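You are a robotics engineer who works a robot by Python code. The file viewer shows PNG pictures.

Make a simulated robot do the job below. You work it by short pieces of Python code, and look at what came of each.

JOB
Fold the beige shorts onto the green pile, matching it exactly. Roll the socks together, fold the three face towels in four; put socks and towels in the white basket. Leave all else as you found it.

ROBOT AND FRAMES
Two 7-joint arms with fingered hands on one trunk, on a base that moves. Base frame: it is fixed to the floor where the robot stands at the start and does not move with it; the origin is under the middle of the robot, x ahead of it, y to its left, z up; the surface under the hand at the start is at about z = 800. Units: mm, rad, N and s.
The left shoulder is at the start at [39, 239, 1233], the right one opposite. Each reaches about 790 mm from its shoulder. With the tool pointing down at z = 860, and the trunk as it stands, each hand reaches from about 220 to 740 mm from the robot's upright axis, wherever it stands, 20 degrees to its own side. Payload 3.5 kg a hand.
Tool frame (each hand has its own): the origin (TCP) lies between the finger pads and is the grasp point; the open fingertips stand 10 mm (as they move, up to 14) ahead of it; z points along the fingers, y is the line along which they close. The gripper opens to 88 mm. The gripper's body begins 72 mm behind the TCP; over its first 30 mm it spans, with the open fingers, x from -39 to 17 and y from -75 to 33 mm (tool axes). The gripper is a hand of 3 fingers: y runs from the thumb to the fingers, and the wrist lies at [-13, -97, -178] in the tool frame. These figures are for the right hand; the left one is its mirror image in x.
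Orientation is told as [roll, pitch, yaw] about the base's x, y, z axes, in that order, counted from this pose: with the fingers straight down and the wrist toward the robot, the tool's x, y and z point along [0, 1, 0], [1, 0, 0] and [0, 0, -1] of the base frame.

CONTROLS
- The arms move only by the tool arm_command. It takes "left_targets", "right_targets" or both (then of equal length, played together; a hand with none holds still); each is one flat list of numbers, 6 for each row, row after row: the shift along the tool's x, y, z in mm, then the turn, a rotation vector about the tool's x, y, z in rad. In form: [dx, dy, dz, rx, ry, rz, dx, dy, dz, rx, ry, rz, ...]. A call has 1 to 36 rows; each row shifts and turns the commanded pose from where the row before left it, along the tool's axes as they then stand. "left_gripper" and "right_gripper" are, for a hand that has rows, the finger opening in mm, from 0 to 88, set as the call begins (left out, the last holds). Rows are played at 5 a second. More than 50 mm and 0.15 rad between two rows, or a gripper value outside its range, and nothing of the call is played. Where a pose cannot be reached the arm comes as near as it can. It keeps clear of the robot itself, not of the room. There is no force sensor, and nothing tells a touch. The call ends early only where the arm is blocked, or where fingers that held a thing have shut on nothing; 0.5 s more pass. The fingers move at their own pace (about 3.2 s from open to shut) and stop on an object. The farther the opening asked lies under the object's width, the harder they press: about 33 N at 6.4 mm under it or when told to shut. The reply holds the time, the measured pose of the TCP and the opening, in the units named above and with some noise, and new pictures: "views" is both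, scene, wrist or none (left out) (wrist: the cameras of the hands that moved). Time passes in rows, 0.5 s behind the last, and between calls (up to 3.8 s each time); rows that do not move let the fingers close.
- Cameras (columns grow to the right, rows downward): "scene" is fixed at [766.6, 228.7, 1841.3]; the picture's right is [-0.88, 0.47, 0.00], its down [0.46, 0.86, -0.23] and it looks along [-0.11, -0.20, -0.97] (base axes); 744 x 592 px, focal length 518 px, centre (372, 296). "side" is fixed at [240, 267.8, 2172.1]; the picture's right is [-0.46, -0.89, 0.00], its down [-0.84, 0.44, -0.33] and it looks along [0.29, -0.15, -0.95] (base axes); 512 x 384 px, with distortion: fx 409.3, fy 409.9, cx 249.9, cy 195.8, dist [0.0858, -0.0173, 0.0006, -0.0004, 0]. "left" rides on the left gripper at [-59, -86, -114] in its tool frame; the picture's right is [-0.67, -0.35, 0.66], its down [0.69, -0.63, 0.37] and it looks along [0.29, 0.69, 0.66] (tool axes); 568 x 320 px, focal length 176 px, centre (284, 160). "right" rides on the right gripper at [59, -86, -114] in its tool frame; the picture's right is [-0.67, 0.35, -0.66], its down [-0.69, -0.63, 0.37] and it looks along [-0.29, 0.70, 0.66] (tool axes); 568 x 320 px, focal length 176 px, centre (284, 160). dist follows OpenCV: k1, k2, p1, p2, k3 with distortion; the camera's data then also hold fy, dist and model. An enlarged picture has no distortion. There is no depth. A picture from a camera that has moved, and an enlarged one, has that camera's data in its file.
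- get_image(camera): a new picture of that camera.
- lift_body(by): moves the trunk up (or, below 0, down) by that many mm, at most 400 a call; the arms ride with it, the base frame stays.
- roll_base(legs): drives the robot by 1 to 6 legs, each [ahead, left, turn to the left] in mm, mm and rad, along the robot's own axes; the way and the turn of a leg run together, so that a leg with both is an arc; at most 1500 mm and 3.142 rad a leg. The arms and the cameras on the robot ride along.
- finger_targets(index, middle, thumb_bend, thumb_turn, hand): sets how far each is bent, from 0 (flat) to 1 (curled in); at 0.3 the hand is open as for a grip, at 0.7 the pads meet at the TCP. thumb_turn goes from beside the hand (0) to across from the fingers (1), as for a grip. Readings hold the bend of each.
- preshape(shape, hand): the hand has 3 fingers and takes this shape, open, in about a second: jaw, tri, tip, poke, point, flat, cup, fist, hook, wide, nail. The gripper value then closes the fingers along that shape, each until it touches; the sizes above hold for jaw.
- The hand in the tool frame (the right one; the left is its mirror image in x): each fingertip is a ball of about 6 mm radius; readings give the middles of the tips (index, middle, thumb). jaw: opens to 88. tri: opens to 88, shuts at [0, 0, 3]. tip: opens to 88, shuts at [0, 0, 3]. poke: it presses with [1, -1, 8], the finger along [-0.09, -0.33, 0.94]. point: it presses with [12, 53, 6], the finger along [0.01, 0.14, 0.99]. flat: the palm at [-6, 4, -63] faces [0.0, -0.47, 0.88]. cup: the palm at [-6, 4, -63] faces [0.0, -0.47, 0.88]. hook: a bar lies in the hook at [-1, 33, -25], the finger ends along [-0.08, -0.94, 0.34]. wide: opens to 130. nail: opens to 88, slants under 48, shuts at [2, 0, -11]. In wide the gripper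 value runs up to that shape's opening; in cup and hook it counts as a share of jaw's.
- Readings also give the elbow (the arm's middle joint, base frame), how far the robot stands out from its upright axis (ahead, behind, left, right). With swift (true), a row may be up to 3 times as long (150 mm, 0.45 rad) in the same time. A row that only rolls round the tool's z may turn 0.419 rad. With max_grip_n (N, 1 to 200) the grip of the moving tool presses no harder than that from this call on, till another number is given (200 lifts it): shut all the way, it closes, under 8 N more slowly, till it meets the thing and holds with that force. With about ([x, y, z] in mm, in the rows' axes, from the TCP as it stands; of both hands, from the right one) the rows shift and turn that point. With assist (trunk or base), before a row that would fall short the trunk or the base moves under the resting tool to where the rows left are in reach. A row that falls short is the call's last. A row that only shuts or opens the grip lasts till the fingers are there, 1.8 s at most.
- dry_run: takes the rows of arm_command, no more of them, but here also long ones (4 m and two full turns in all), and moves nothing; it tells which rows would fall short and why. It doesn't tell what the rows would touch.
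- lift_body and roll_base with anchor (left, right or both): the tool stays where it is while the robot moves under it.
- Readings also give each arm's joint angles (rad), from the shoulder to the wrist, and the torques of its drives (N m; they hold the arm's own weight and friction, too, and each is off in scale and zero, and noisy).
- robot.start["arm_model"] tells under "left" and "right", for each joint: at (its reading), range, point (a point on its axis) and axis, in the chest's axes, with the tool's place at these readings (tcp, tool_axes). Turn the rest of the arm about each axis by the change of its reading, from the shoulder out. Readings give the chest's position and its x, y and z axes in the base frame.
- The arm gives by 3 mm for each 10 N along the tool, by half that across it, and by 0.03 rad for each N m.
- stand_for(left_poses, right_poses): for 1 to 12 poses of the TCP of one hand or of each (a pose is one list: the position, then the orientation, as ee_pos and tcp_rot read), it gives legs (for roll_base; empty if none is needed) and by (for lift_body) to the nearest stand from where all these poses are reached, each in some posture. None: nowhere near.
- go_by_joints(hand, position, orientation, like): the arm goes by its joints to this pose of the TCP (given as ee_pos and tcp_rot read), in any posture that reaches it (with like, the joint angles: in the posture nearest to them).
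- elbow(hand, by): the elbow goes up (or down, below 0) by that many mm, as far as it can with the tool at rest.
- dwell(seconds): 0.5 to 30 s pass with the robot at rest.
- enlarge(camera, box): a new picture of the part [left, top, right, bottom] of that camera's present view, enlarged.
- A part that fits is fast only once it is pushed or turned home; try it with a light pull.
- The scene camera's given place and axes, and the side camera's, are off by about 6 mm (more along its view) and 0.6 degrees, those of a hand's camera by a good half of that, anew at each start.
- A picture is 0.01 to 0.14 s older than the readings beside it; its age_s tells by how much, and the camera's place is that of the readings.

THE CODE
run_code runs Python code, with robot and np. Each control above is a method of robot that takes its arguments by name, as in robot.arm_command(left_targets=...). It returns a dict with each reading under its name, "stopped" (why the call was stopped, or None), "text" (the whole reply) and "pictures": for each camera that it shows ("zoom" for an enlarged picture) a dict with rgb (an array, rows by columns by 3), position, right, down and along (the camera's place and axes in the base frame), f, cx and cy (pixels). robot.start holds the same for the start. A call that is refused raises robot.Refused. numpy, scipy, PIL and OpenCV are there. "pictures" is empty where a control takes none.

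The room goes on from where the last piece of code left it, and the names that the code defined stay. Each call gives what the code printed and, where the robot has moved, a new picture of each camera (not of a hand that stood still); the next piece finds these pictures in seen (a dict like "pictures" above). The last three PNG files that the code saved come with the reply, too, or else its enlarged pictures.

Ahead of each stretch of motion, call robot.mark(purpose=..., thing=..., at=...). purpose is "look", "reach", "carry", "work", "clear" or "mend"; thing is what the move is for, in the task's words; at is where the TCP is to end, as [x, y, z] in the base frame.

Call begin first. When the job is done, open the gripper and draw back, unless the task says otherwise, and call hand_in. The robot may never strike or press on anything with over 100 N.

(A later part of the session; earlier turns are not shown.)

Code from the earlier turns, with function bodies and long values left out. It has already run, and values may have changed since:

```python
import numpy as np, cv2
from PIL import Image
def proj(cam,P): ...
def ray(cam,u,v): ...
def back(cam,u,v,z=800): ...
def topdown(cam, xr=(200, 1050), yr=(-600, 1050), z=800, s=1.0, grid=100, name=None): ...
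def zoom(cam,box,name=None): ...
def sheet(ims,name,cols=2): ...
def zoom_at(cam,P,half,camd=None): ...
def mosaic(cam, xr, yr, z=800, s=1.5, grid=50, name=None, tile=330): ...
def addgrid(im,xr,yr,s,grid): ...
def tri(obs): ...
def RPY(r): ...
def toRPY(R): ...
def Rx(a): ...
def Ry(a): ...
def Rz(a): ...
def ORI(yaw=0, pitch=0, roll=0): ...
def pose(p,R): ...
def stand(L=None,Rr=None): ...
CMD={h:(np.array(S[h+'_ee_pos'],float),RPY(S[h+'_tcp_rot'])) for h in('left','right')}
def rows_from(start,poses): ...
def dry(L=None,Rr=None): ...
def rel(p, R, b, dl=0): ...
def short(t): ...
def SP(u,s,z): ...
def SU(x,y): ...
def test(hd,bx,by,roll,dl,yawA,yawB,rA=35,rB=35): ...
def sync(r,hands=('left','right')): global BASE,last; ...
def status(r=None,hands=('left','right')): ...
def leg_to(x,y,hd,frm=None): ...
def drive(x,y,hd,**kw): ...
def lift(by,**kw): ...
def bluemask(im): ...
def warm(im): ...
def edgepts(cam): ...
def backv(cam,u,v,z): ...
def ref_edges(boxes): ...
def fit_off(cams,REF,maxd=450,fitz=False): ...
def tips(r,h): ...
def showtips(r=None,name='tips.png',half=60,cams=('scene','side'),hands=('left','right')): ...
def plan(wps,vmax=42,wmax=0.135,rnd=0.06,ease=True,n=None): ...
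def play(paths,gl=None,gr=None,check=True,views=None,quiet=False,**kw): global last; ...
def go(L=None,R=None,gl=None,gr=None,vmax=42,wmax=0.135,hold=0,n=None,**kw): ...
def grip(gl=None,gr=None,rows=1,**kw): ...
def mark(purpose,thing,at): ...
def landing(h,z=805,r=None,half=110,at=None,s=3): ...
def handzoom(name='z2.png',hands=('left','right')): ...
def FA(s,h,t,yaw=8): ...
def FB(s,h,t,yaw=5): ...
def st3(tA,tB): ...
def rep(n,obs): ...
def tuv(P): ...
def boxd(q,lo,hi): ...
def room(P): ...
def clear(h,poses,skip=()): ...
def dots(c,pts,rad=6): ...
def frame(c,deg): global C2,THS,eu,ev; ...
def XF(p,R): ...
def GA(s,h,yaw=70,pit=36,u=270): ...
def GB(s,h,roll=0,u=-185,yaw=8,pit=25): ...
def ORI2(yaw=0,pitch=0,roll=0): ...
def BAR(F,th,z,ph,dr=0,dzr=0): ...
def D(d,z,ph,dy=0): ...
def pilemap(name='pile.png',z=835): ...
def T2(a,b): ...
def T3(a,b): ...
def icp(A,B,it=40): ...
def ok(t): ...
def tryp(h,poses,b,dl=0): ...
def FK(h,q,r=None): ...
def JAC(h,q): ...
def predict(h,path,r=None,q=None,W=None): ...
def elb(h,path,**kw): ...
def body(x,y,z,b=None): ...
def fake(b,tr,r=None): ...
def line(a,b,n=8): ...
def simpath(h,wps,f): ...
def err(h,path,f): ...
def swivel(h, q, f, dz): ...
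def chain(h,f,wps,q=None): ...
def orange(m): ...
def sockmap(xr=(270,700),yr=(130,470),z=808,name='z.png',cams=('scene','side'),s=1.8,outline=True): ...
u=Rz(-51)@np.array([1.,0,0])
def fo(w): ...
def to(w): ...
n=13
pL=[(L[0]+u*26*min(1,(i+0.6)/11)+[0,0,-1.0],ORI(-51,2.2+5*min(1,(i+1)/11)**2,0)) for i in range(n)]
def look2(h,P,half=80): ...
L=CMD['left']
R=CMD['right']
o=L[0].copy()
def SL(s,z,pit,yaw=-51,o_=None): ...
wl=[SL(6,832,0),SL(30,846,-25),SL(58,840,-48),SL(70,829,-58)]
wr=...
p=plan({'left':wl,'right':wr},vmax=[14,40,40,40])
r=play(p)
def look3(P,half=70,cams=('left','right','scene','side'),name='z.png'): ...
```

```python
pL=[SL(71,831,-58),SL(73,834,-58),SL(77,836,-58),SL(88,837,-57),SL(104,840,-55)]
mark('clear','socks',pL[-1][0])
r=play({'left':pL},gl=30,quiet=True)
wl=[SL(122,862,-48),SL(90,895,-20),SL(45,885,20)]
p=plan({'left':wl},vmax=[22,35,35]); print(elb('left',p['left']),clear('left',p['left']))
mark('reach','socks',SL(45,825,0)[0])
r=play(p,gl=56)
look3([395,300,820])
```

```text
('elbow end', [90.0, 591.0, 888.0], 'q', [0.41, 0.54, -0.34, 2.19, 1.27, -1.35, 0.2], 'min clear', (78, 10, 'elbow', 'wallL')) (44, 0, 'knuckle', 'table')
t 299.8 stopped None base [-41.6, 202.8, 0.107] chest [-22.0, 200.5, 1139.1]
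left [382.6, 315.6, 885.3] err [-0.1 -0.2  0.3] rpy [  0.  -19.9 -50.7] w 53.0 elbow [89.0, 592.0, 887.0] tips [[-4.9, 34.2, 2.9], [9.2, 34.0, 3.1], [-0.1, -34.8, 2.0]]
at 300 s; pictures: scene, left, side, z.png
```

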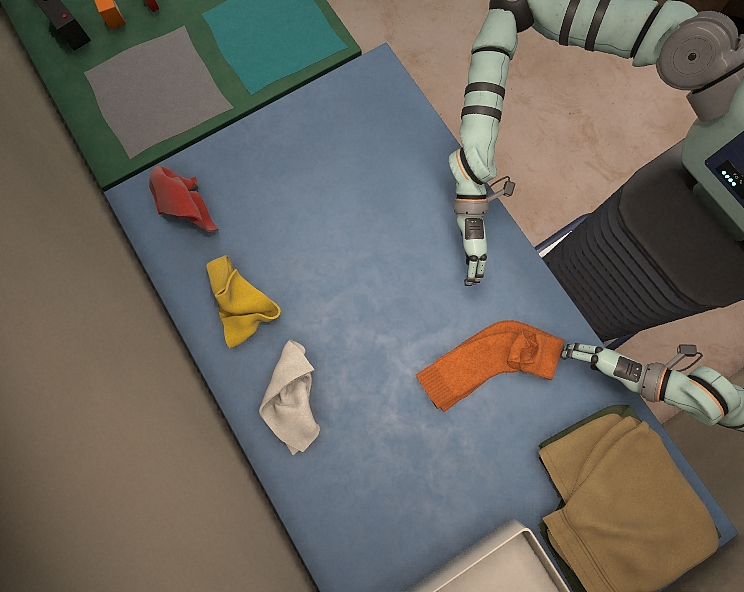

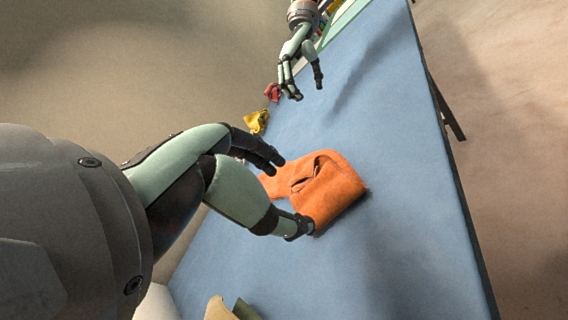

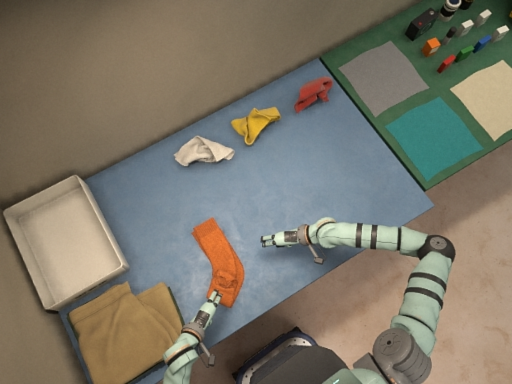

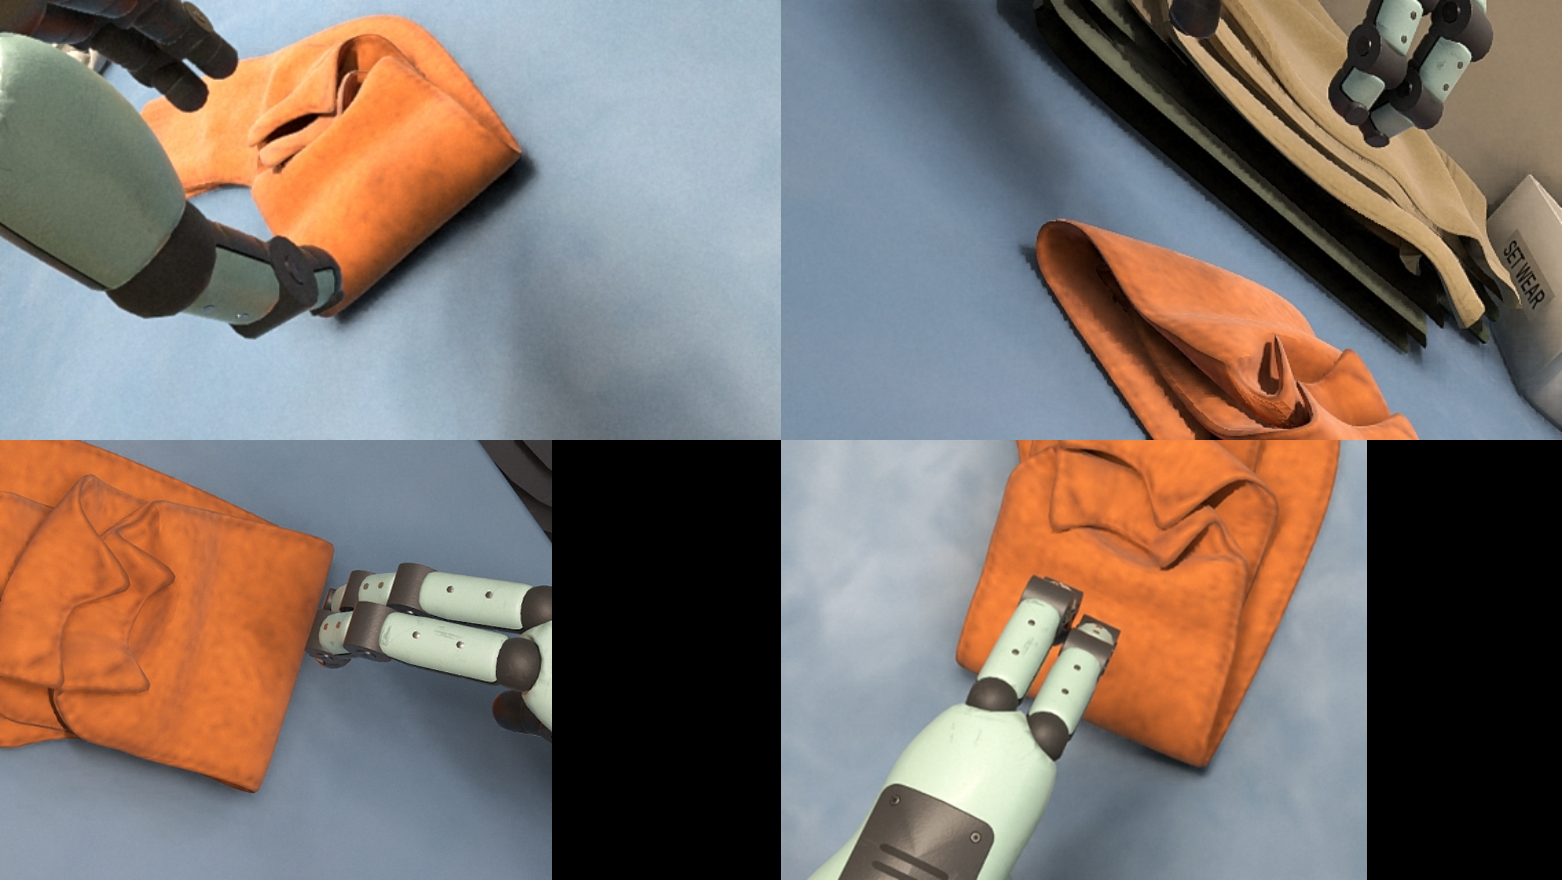

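```python
sockmap(xr=(330,690),yr=(140,400),z=812,s=2.2,outline=False,cams=('scene','side'))
m=addgrid(mosaic('left',(340,520),(180,380),z=810,s=3,grid=0,tile=200),(340,520),(180,380),3,20); Image.fromarray(m).save('l.png')
```

```text
at 300 s; pictures: z.png, l.png
```

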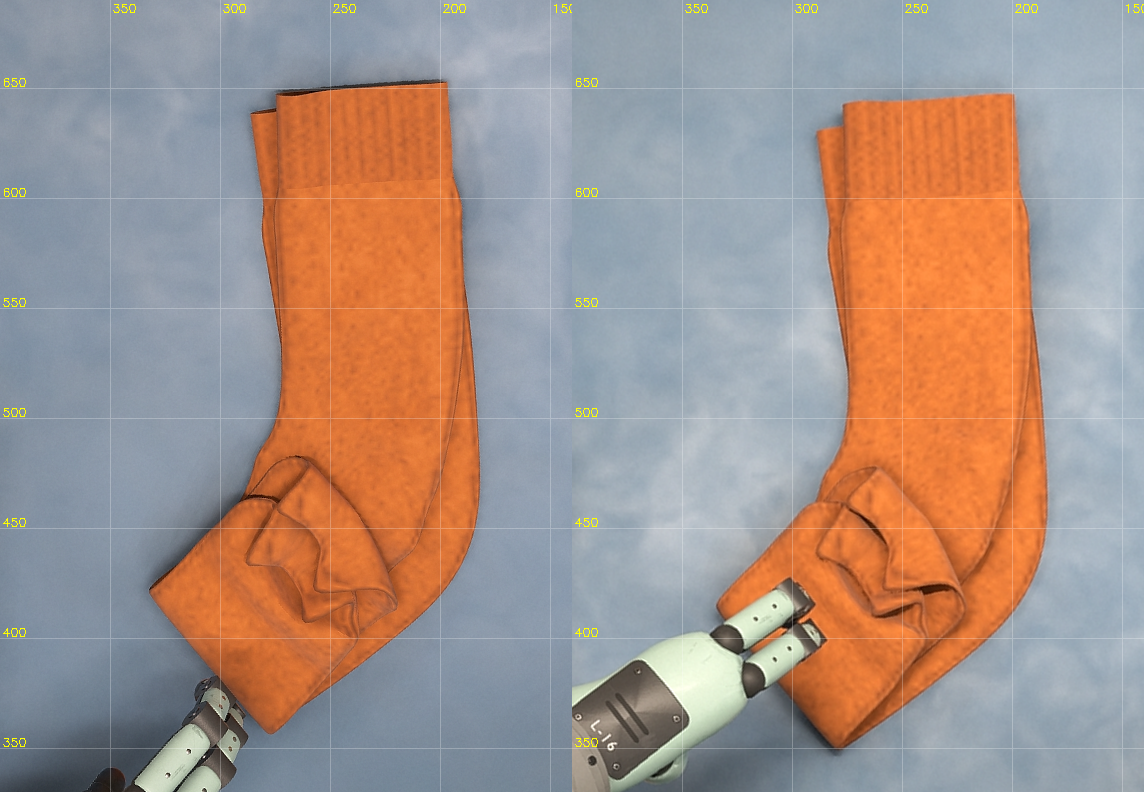

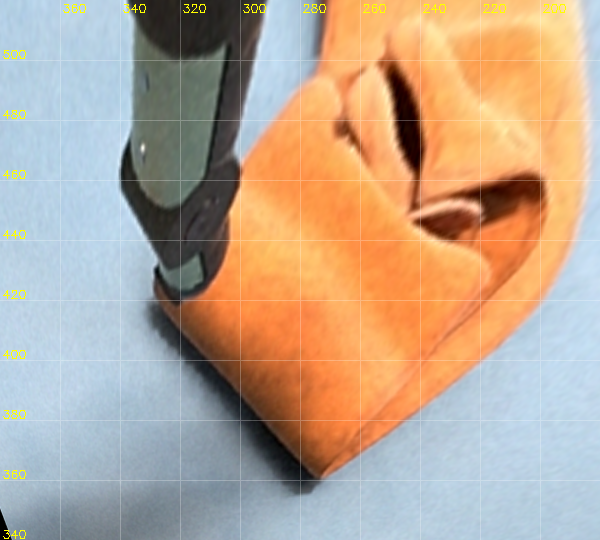

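```python
def TH(o_,yaw,s,z,pit,w):
    # pose with the thumb ball at distance s along yaw from o_, height z
    R_=ORI(yaw,pit,0); return (np.array([o_[0],o_[1],0.])+Rz(yaw)@np.array([s,0,0])+[0,0,z]-R_@to(w),R_)
o2=(391.5,301); Y=-50
wl=[TH(o2,Y,-20,830,33,32),TH(o2,Y,-13,808,35,32),TH(o2,Y,0,806.3,35,32)]
p=plan({'left':wl},vmax=[22,12,8]); print(elb('left',p['left']),clear('left',p['left']))
mark('reach','socks',wl[-1][0])
r=play(p,gl=32,quiet=True); print(tips(r,'left'))
n=6
pL=[TH(o2,Y,7*min(1,(i+1)/5),806.5+1.0*min(1,(i+1)/5),35,32*max(0,1-(i+0.7)/5)) for i in range(n)]
r=play({'left':pL},gl=0,max_grip_n=10); print(tips(r,'left'))
look3([400,290,815],half=60)
```

```text
('elbow end', [37.0, 545.0, 852.0], 'q', [0.23, 0.37, -0.36, 1.96, 1.24, -0.87, -0.4], 'min clear', (7, 6, 'w', 'pile')) (48, 7, 'cam', 'table')
[[411.11164892 269.06209083 832.32377138]
 [422.69904089 277.02580936 831.97515327]
 [391.34056536 299.49263045 807.9273267 ]]
t 303.4 stopped None base [-41.6, 202.8, 0.107] chest [-22.4, 199.8, 1139.1]
left [399.2, 291.0, 816.2] err [ 0.5 -1.5  2.4] rpy [ -0.2 -35.1 -50. ] w 0.3 elbow [31.0, 549.0, 853.0] tips [[-5.5, 5.5, 4.5], [10.1, 4.8, 4.8], [-0.1, -11.3, 1.9]]
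[[399.51763271 282.0333537  815.701639  ]
 [411.23635851 292.33493939 815.00249814]
 [393.88112897 297.17564115 808.14512152]]
at 304 s; pictures: scene, left, side, z.png
```

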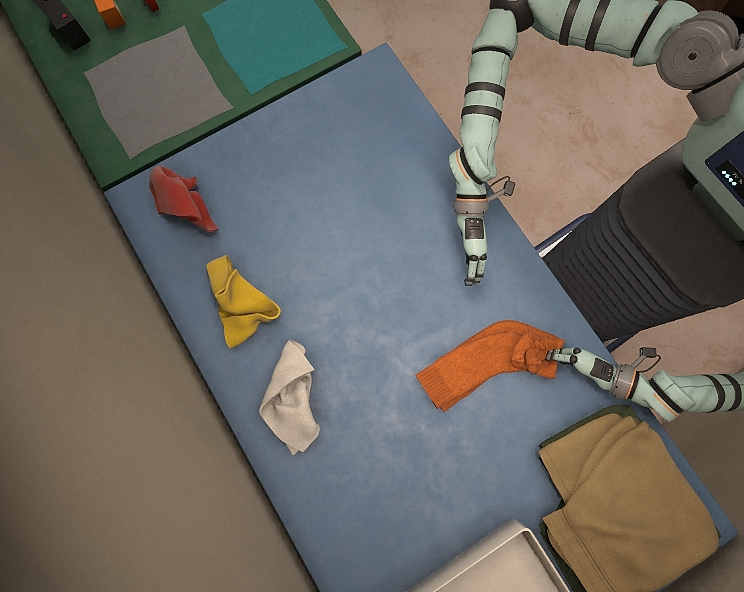

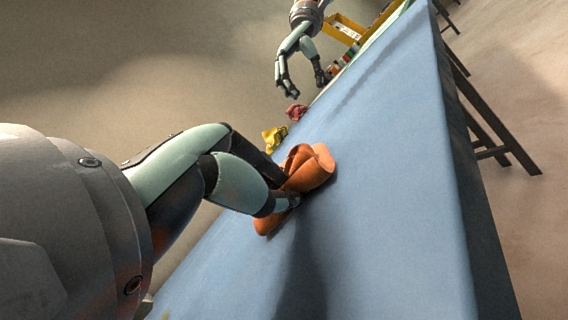

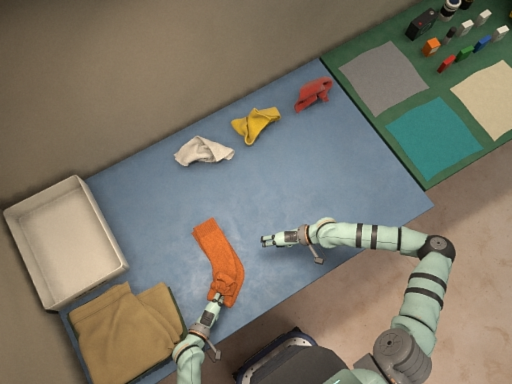

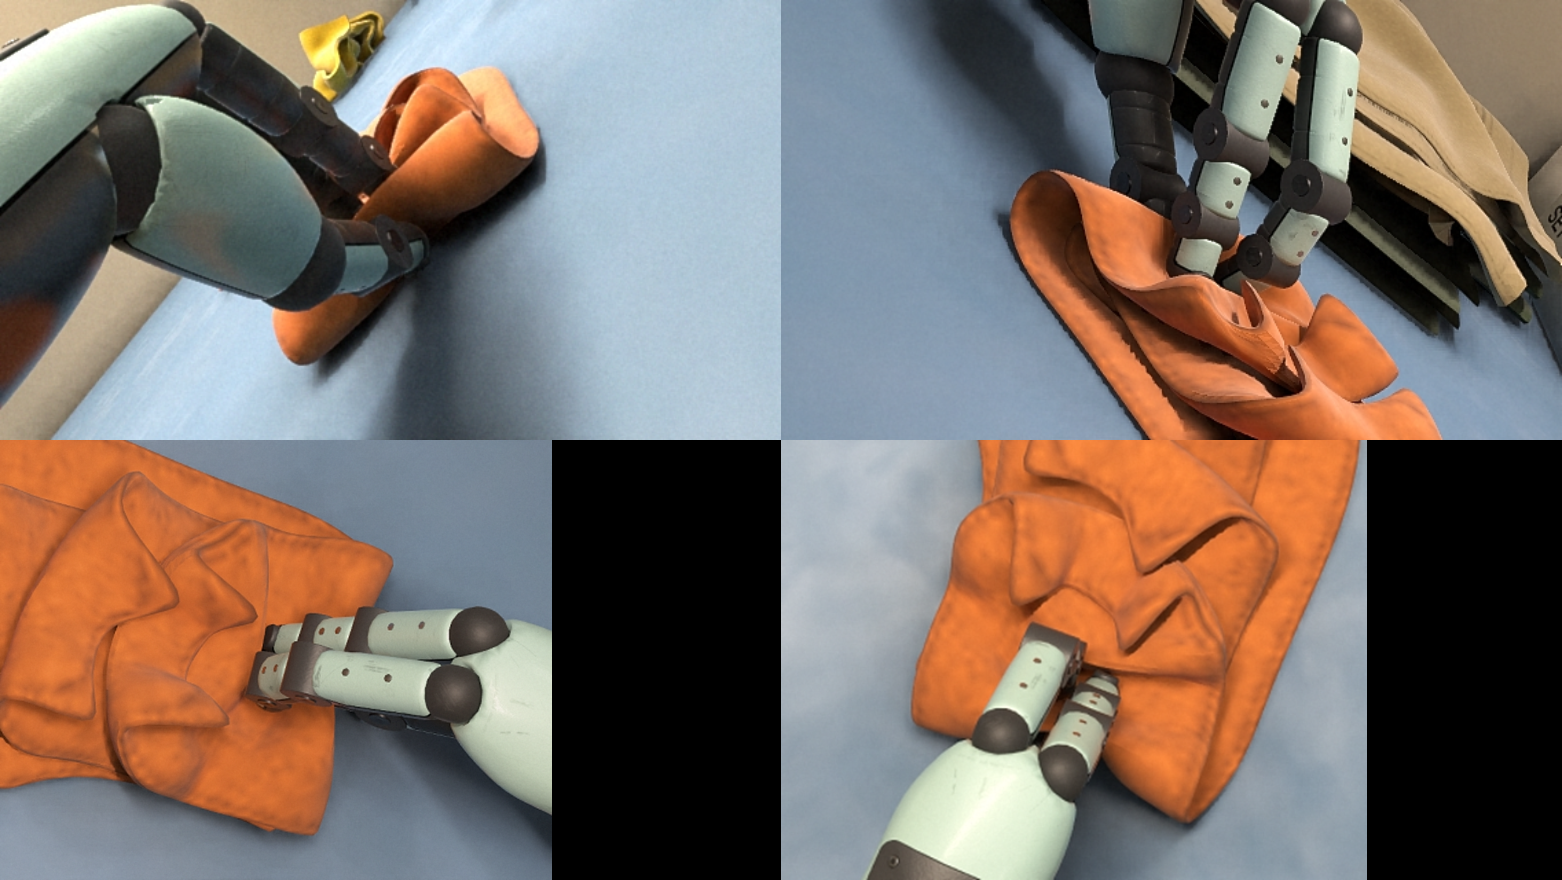

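```python
L=CMD['left']; o=L[0].copy(); o[2]=0
def FP(s,z,pit,yaw,dirn): return (o+Rz(dirn)@np.array([s,0,0])+[0,0,z],ORI(yaw,pit,0))
wl=[FP(5,833,22,-50,-50),FP(24,851,-5,-47,-48),FP(50,848,-30,-42,-45),FP(64,836,-42,-38,-44)]
p=plan({'left':wl},vmax=14); print(len(p['left']),elb('left',p['left']),clear('left',p['left']))
mark('work','socks',wl[-1][0])
r=play(p)
look3([430,262,822],half=65)
```

```text
12 ('elbow end', [276.0, 420.0, 1004.0], 'q', [1.22, 0.11, -0.74, 1.05, 1.66, -2.31, 0.99], 'min clear', (7, 0, 'w', 'pile')) (46, 0, 'palm', 'table')
t 307.2 stopped None base [-41.6, 202.8, 0.107] chest [-20.9, 199.4, 1139.0]
left [445.4, 247.1, 836.1] err [ 0.7 -0.9  0.1] rpy [  0.1  41.9 -37.8] w 0.0 elbow [280.0, 428.0, 1010.0] tips [[-3.7, 2.8, 4.8], [8.9, 3.5, 4.7], [1.2, -11.5, 3.0]]
at 307 s; pictures: scene, left, side, z.png
```

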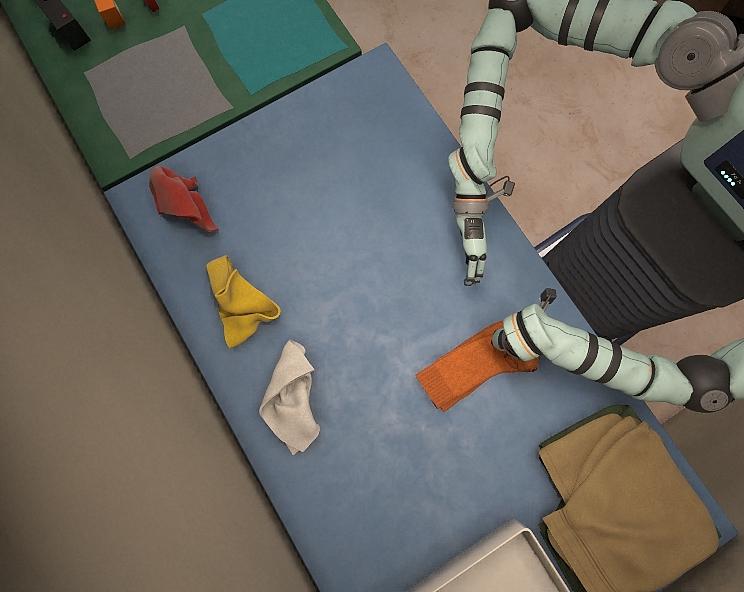

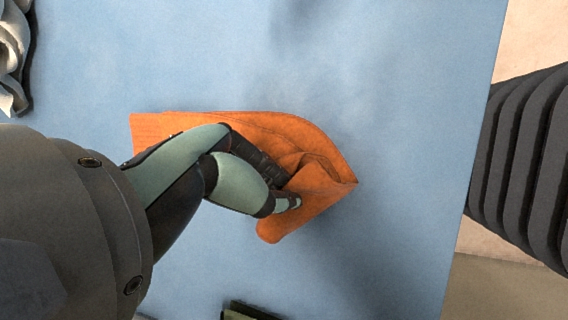

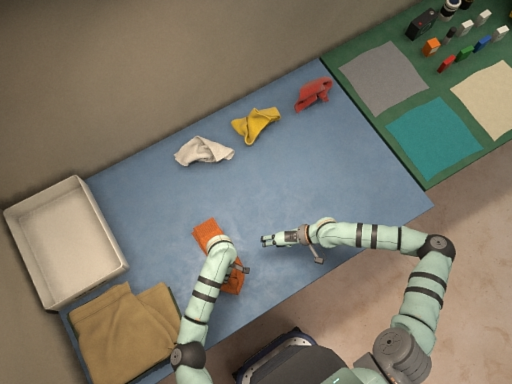

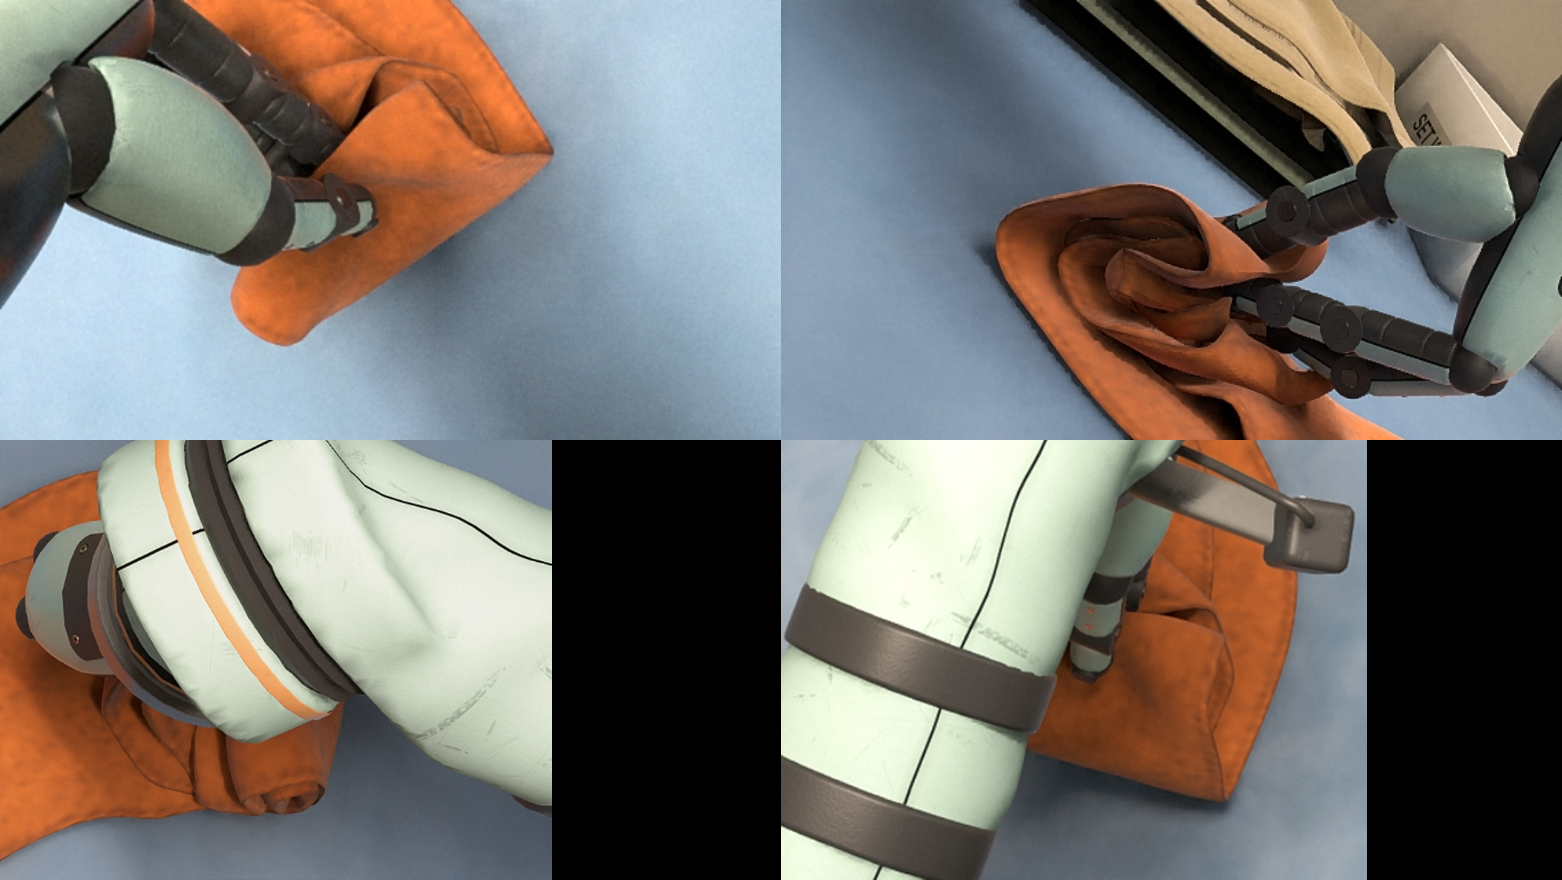

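```python
a=FP(76,830,-42,-35,-42)
Tb=a[0]+a[1]@np.array([0,-11,3.])   # thumb ball
def THP(P,yaw,pit,w): R_=ORI(yaw,pit,0); return (np.array(P,float)-R_@to(w),R_)
p=plan({'left':[a]},vmax=8)
r=play(p,quiet=True)
fw=Rz(-35)@np.array([1.,0,0])
pL=[THP(Tb+fw*k*0.8+[0,0,-k*0.6],-35,pit,w) for k,(pit,w) in enumerate([(-39,10),(-33,16),(-27,22),(-21,28),(-15,32)],1)]
r=play({'left':pL},gl=32,quiet=True); print(tips(r,'left'))
L=CMD['left']
wl=[(L[0]+[0,0,22],ORI(-35,-8,0)),(np.array([437,255,880.]),ORI(-35,22,0))]
p=plan({'left':wl},vmax=[14,25]); print(elb('left',p['left']))
mark('reach','socks',[430,262,820])
r=play(p,gl=40)
look3([440,252,822],half=65)
m=addgrid(mosaic('left',(380,560),(150,350),z=810,s=3,grid=0,tile=200),(380,560),(150,350),3,20); Image.fromarray(m).save('l.png')
sockmap(xr=(370,690),yr=(140,360),z=815,s=2.2,outline=False,name='m.png')
```

```text
[[483.22658794 215.37796684 821.0301686 ]
 [491.67767245 227.52959157 820.56413534]
 [450.51106587 245.02073849 833.01685723]]
('elbow end', [149.0, 562.0, 900.0], 'q', [0.62, 0.47, -0.64, 2.07, 0.74, -1.25, 0.71], 'min clear', (62, 3, 'elbow', 'pile'))
t 312.1 stopped None base [-41.6, 202.8, 0.107] chest [-21.5, 200.0, 1139.0]
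left [436.6, 255.3, 880.3] err [-0.4  0.3  0.3] rpy [  0.1 -21.9 -34.9] w 37.1 elbow [148.0, 563.0, 900.0] tips [[-4.9, 26.3, 4.5], [9.1, 26.2, 3.9], [0.1, -26.2, 2.7]]
at 312 s; pictures: scene, left, side, z.png, l.png, m.png
```

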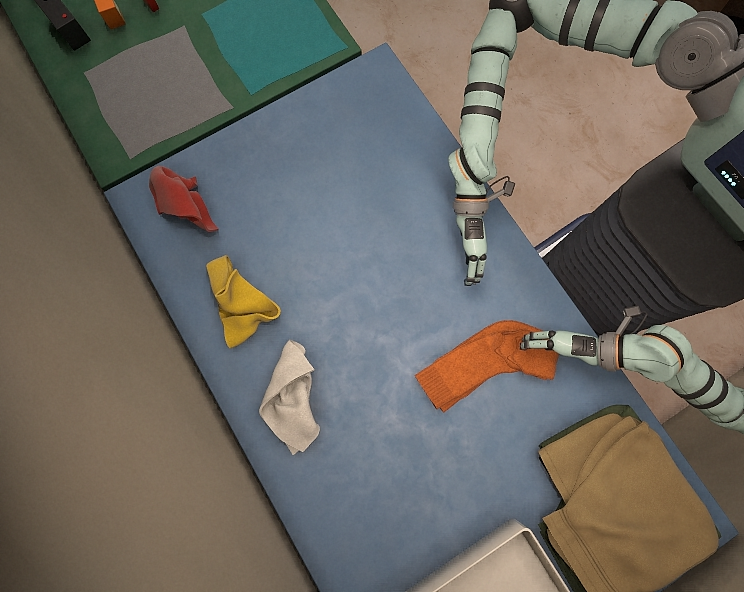

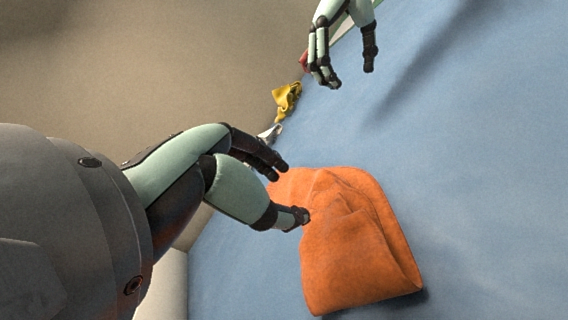

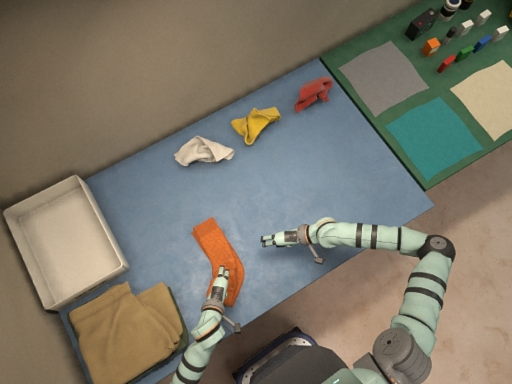

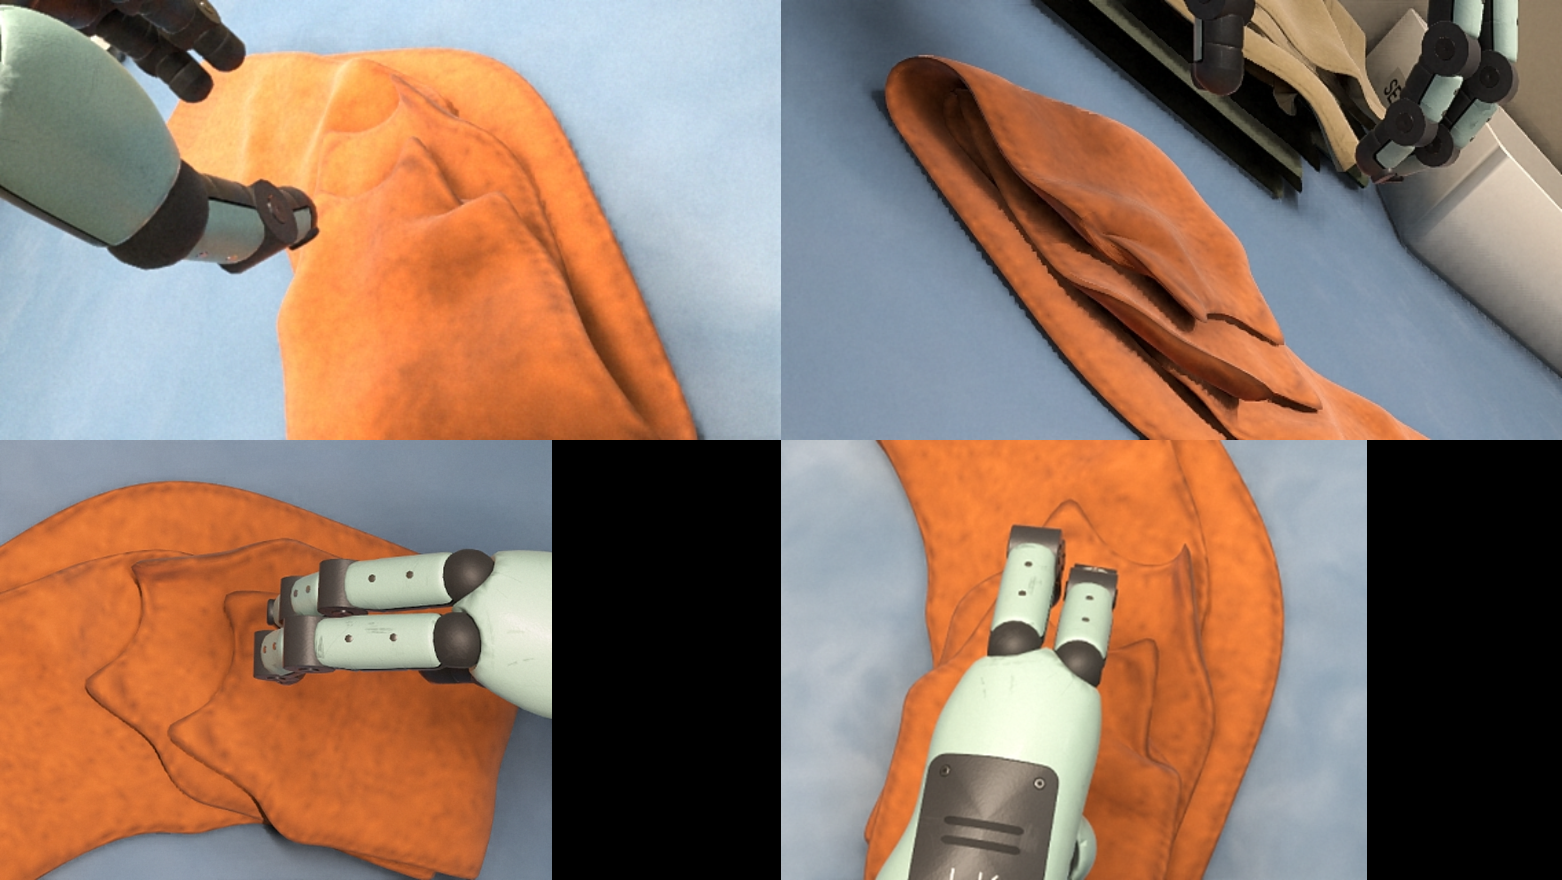

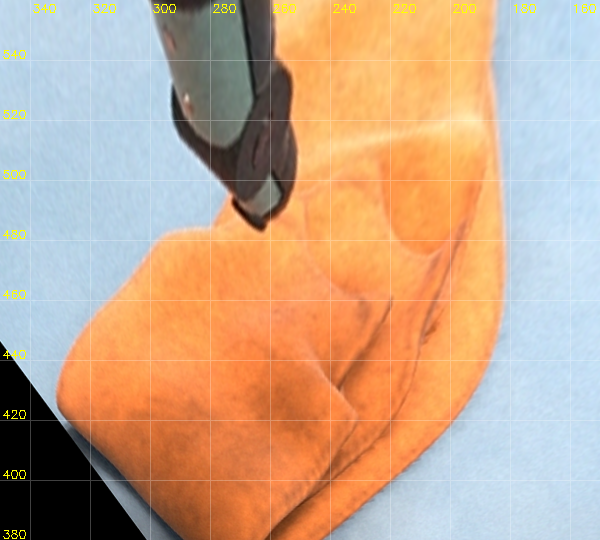

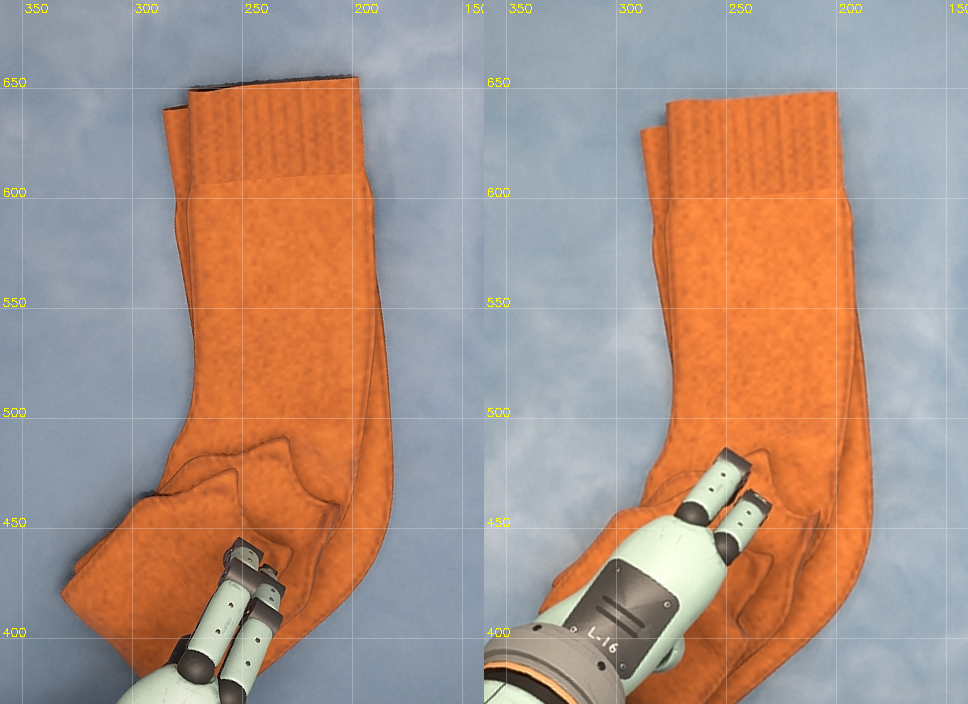

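```python
def HOLD(P,yaw,pit=28): return THP(P,yaw,pit,8)
o3=(388,302); Y=-44; W=77
mark('mend','socks',[430,261,815])
wl=[TH(o3,Y,14,845,5,W),TH(o3,Y,14,826,0,W),TH(o3,Y,14,812,0,W)]
wr=[HOLD((515,170,860),70),HOLD((535,222,828),72),HOLD((535,226,807.3),72)]
p=plan({'left':wl,'right':wr},vmax=[22,20,9])
print(len(p['left']))
for h in p: print(h,clear(h,p[h]),elb(h,p[h]))
r=play(p,gl=W,gr=8)
for h in p: print(tips(r,h))
look3([440,252,815],half=70)
```

```text
13
left (60, 12, 'knuckle', 'table') ('elbow end', [195.0, 556.0, 932.0], 'q', [0.8, 0.49, -0.77, 1.81, 1.11, -1.45, 0.62], 'min clear', (66, 12, 'fore', 'pile'))
right (51, 12, 'palm', 'table') ('elbow end', [296.0, -129.0, 981.0], 'q', [0.96, 0.65, -0.95, 1.33, 2.03, -0.55, -0.83], 'min clear', (71, 12, 'w', 'table'))
t 315.1 stopped None base [-41.6, 202.8, 0.107] chest [-21.4, 200.7, 1138.8]
left [430.4, 261.4, 816.2] err [-0.4  0.7  1.4] rpy [ -0.2  -0.2 -43.8] w 76.5 elbow [193.0, 559.0, 932.0] tips [[-4.5, 43.9, 4.5], [9.0, 44.2, 3.8], [-0.1, -45.5, 1.6]]
right [537.1, 234.5, 815.8] err [-0.5  0.5  0.9] rpy [  0.  -28.   71.9] w 8.2 elbow [296.0, -131.0, 984.0] tips [[5.3, 8.4, 3.4], [-8.6, 10.3, 3.2], [-0.5, -8.3, 1.7]]
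[[458.98928249 227.75806861 811.88915565]
 [468.54491523 237.30182938 812.54984728]
 [397.47799001 292.79724313 814.41832048]]
[[534.86118589 244.71303008 816.74431354]
 [548.56557703 241.90113629 817.81338646]
 [535.54763286 228.13886008 810.40036527]]
at 315 s; pictures: scene, right, left, side, z.png
```

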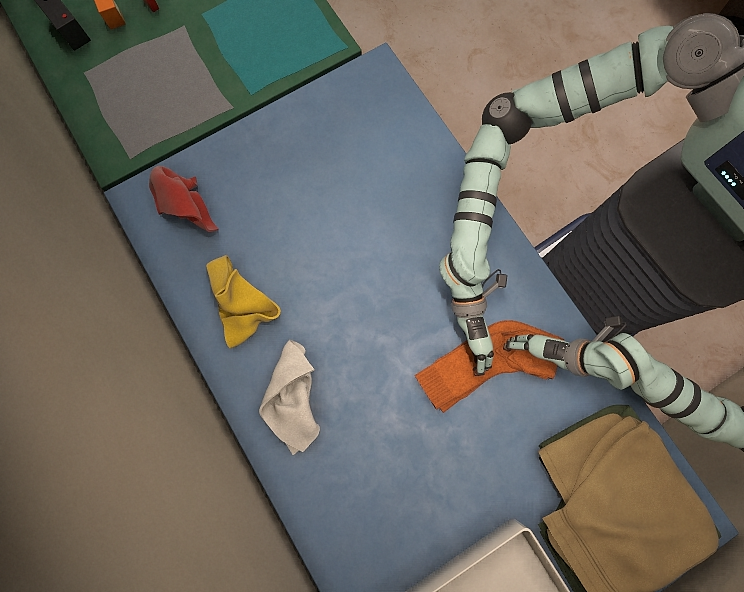

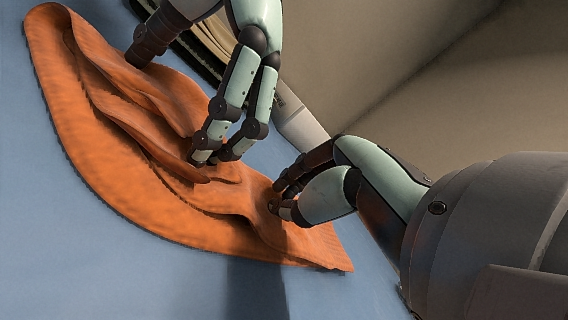

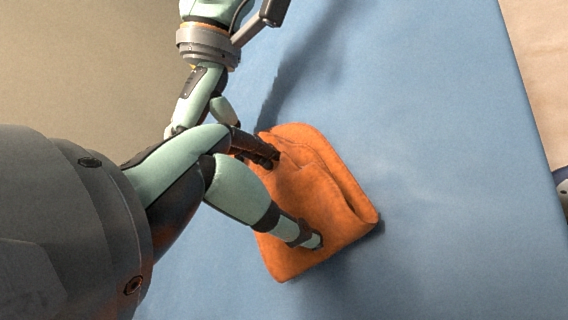

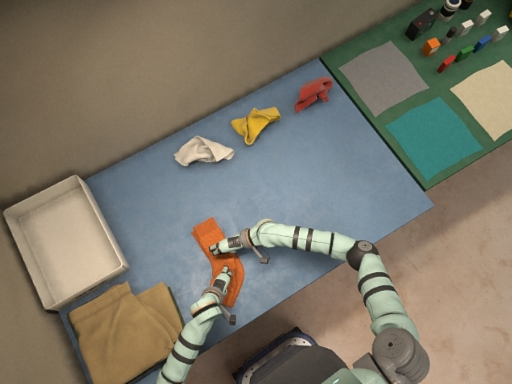

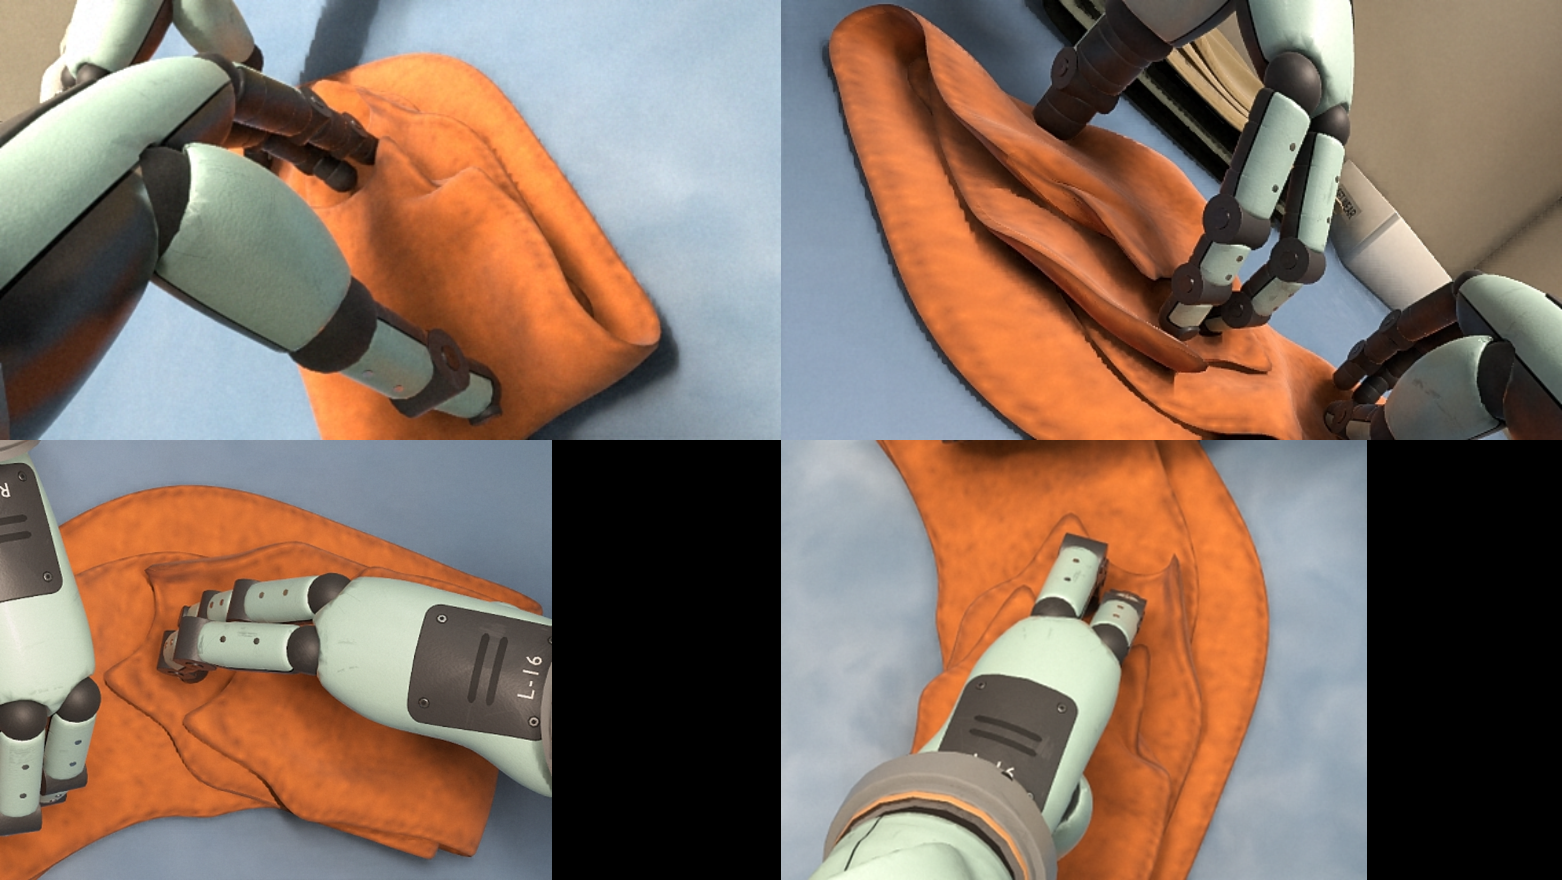

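```python
R=CMD['right']; n=14
pL=[TH(o3,Y,15,812,0,max(6,W-(i+0.5)*W/13.0)) for i in range(n)]
pR=[(R[0]+[0,0,-1.5],R[1])]*n
mark('work','socks',pL[-1][0])
r=play({'left':pL,'right':pR},gl=0,max_grip_n=10)
for h in p: print(tips(r,h))
look3([425,265,820],half=70)
```

```text
t 318.4 stopped None base [-41.6, 202.8, 0.107] chest [-22.2, 200.6, 1138.9]
left [406.0, 284.9, 817.0] err [0.  0.3 2.2] rpy [ -0.1  -0.4 -43.8] w 0.7 elbow [172.0, 585.0, 930.0] tips [[-4.5, 5.4, 4.3], [10.0, 4.6, 5.4], [-0.2, -15.1, 3.3]]
right [537.1, 235.3, 816.5] err [-0.5  1.3  3.1] rpy [  0.  -28.   71.9] w 8.8 elbow [296.0, -130.0, 983.0] tips [[5.3, 8.4, 3.4], [-8.6, 10.3, 3.2], [0.6, -11.3, 2.0]]
[[406.80168359 277.88797049 812.74691341]
 [416.25952397 288.90441302 811.61234334]
 [394.97069065 295.1809955  813.5947883 ]]
[[534.86118589 245.51303008 817.44431354]
 [548.56557703 242.70113629 818.51338646]
 [533.72326977 226.89700161 809.4262944 ]]
at 319 s; pictures: scene, left, side, z.png
```

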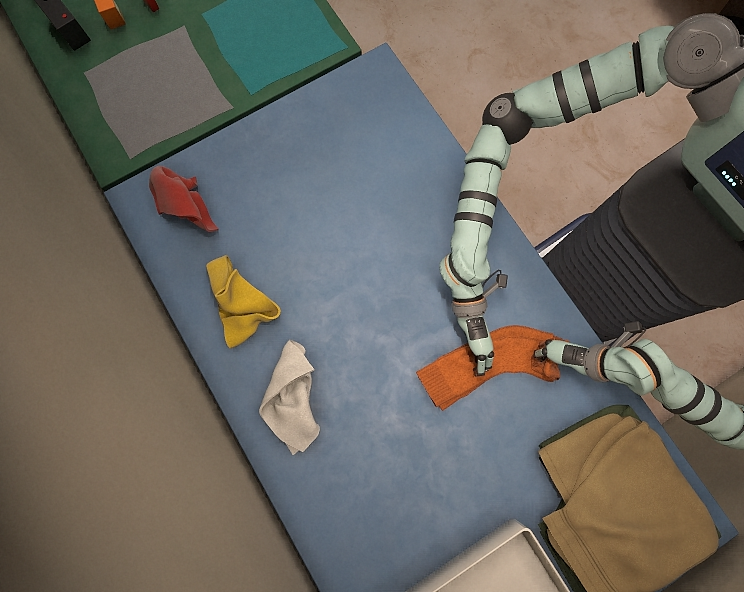

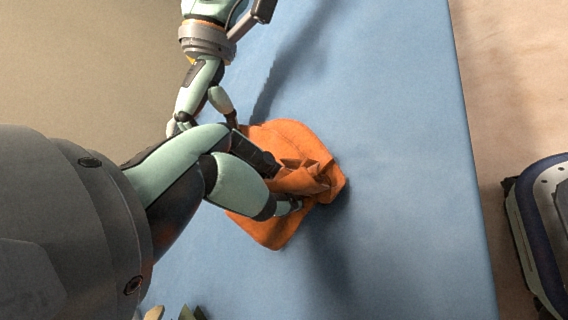

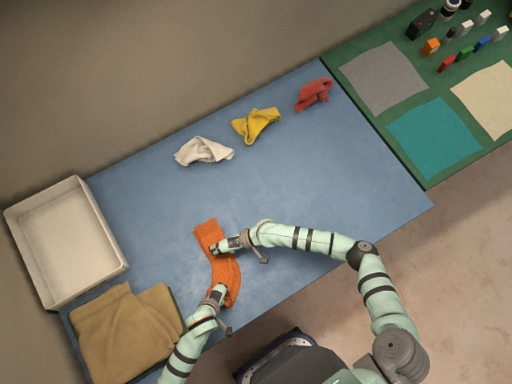

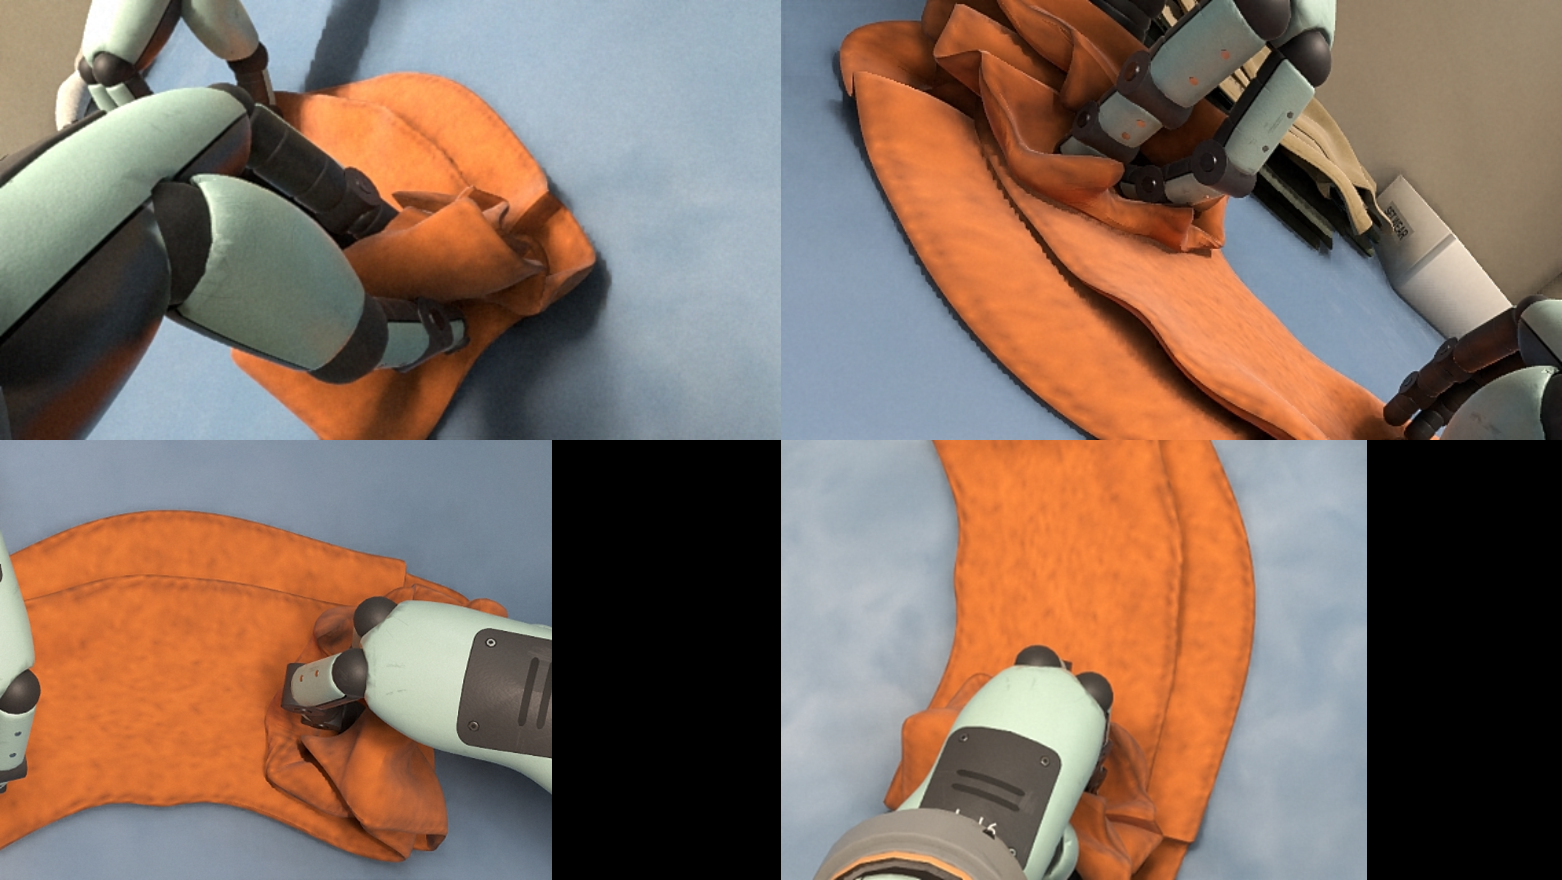

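```python
L=CMD['left']; R=CMD['right']; o=L[0].copy(); o[2]=0
wl=[FP(4,827,-10,-44,-44),FP(18,836,-32,-42,-44),FP(36,830,-54,-38,-42)]
def side(c,dirn,lat,z,fwd=0): return np.array([c[0],c[1],0.])+Rz(dirn)@np.array([fwd,-lat,0])+[0,0,z]
c=wl[-1][0]
wr=[(R[0]+[0,-3,16],R[1]),HOLD((470,185,855),60,30),HOLD(side(c,-38,62,850,4),52,30)]
p=plan({'left':wl,'right':wr},vmax=[10,30,26])
print(len(p['left']))
for h in p: print(h,clear(h,p[h]),elb(h,p[h]))
r=play(p)
look3([430,262,822],half=70)
```

```text
10
left (30, 9, 'knuckle', 'table') ('elbow end', [293.0, 404.0, 1045.0], 'q', [1.4, 0.11, -1.06, 0.81, 1.98, -2.25, 0.96], 'min clear', (72, 0, 'fore', 'pile'))
right (51, 0, 'palm', 'table') ('elbow end', [186.0, -184.0, 911.0], 'q', [0.48, 0.69, -0.73, 2.17, 0.56, -0.84, 0.66], 'min clear', (72, 0, 'w', 'table'))
t 321.3 stopped None base [-41.6, 202.8, 0.107] chest [-21.3, 200.1, 1139.4]
left [432.7, 260.1, 830.8] err [-0.  -0.4  0.8] rpy [ -0.1  54.1 -37.9] w 0.0 elbow [294.0, 409.0, 1047.0] tips [[-3.2, 1.6, 3.2], [8.8, 2.2, 4.2], [2.4, -13.9, 3.3]]
right [402.1, 216.6, 858.4] err [-0.6  1.   0.5] rpy [ -0.2 -30.2  52.1] w 8.2 elbow [178.0, -179.0, 904.0] tips [[5.3, 8.4, 3.4], [-8.6, 10.3, 3.2], [-1.4, -11.4, 3.0]]
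at 321 s; pictures: scene, right, left, side, z.png
```

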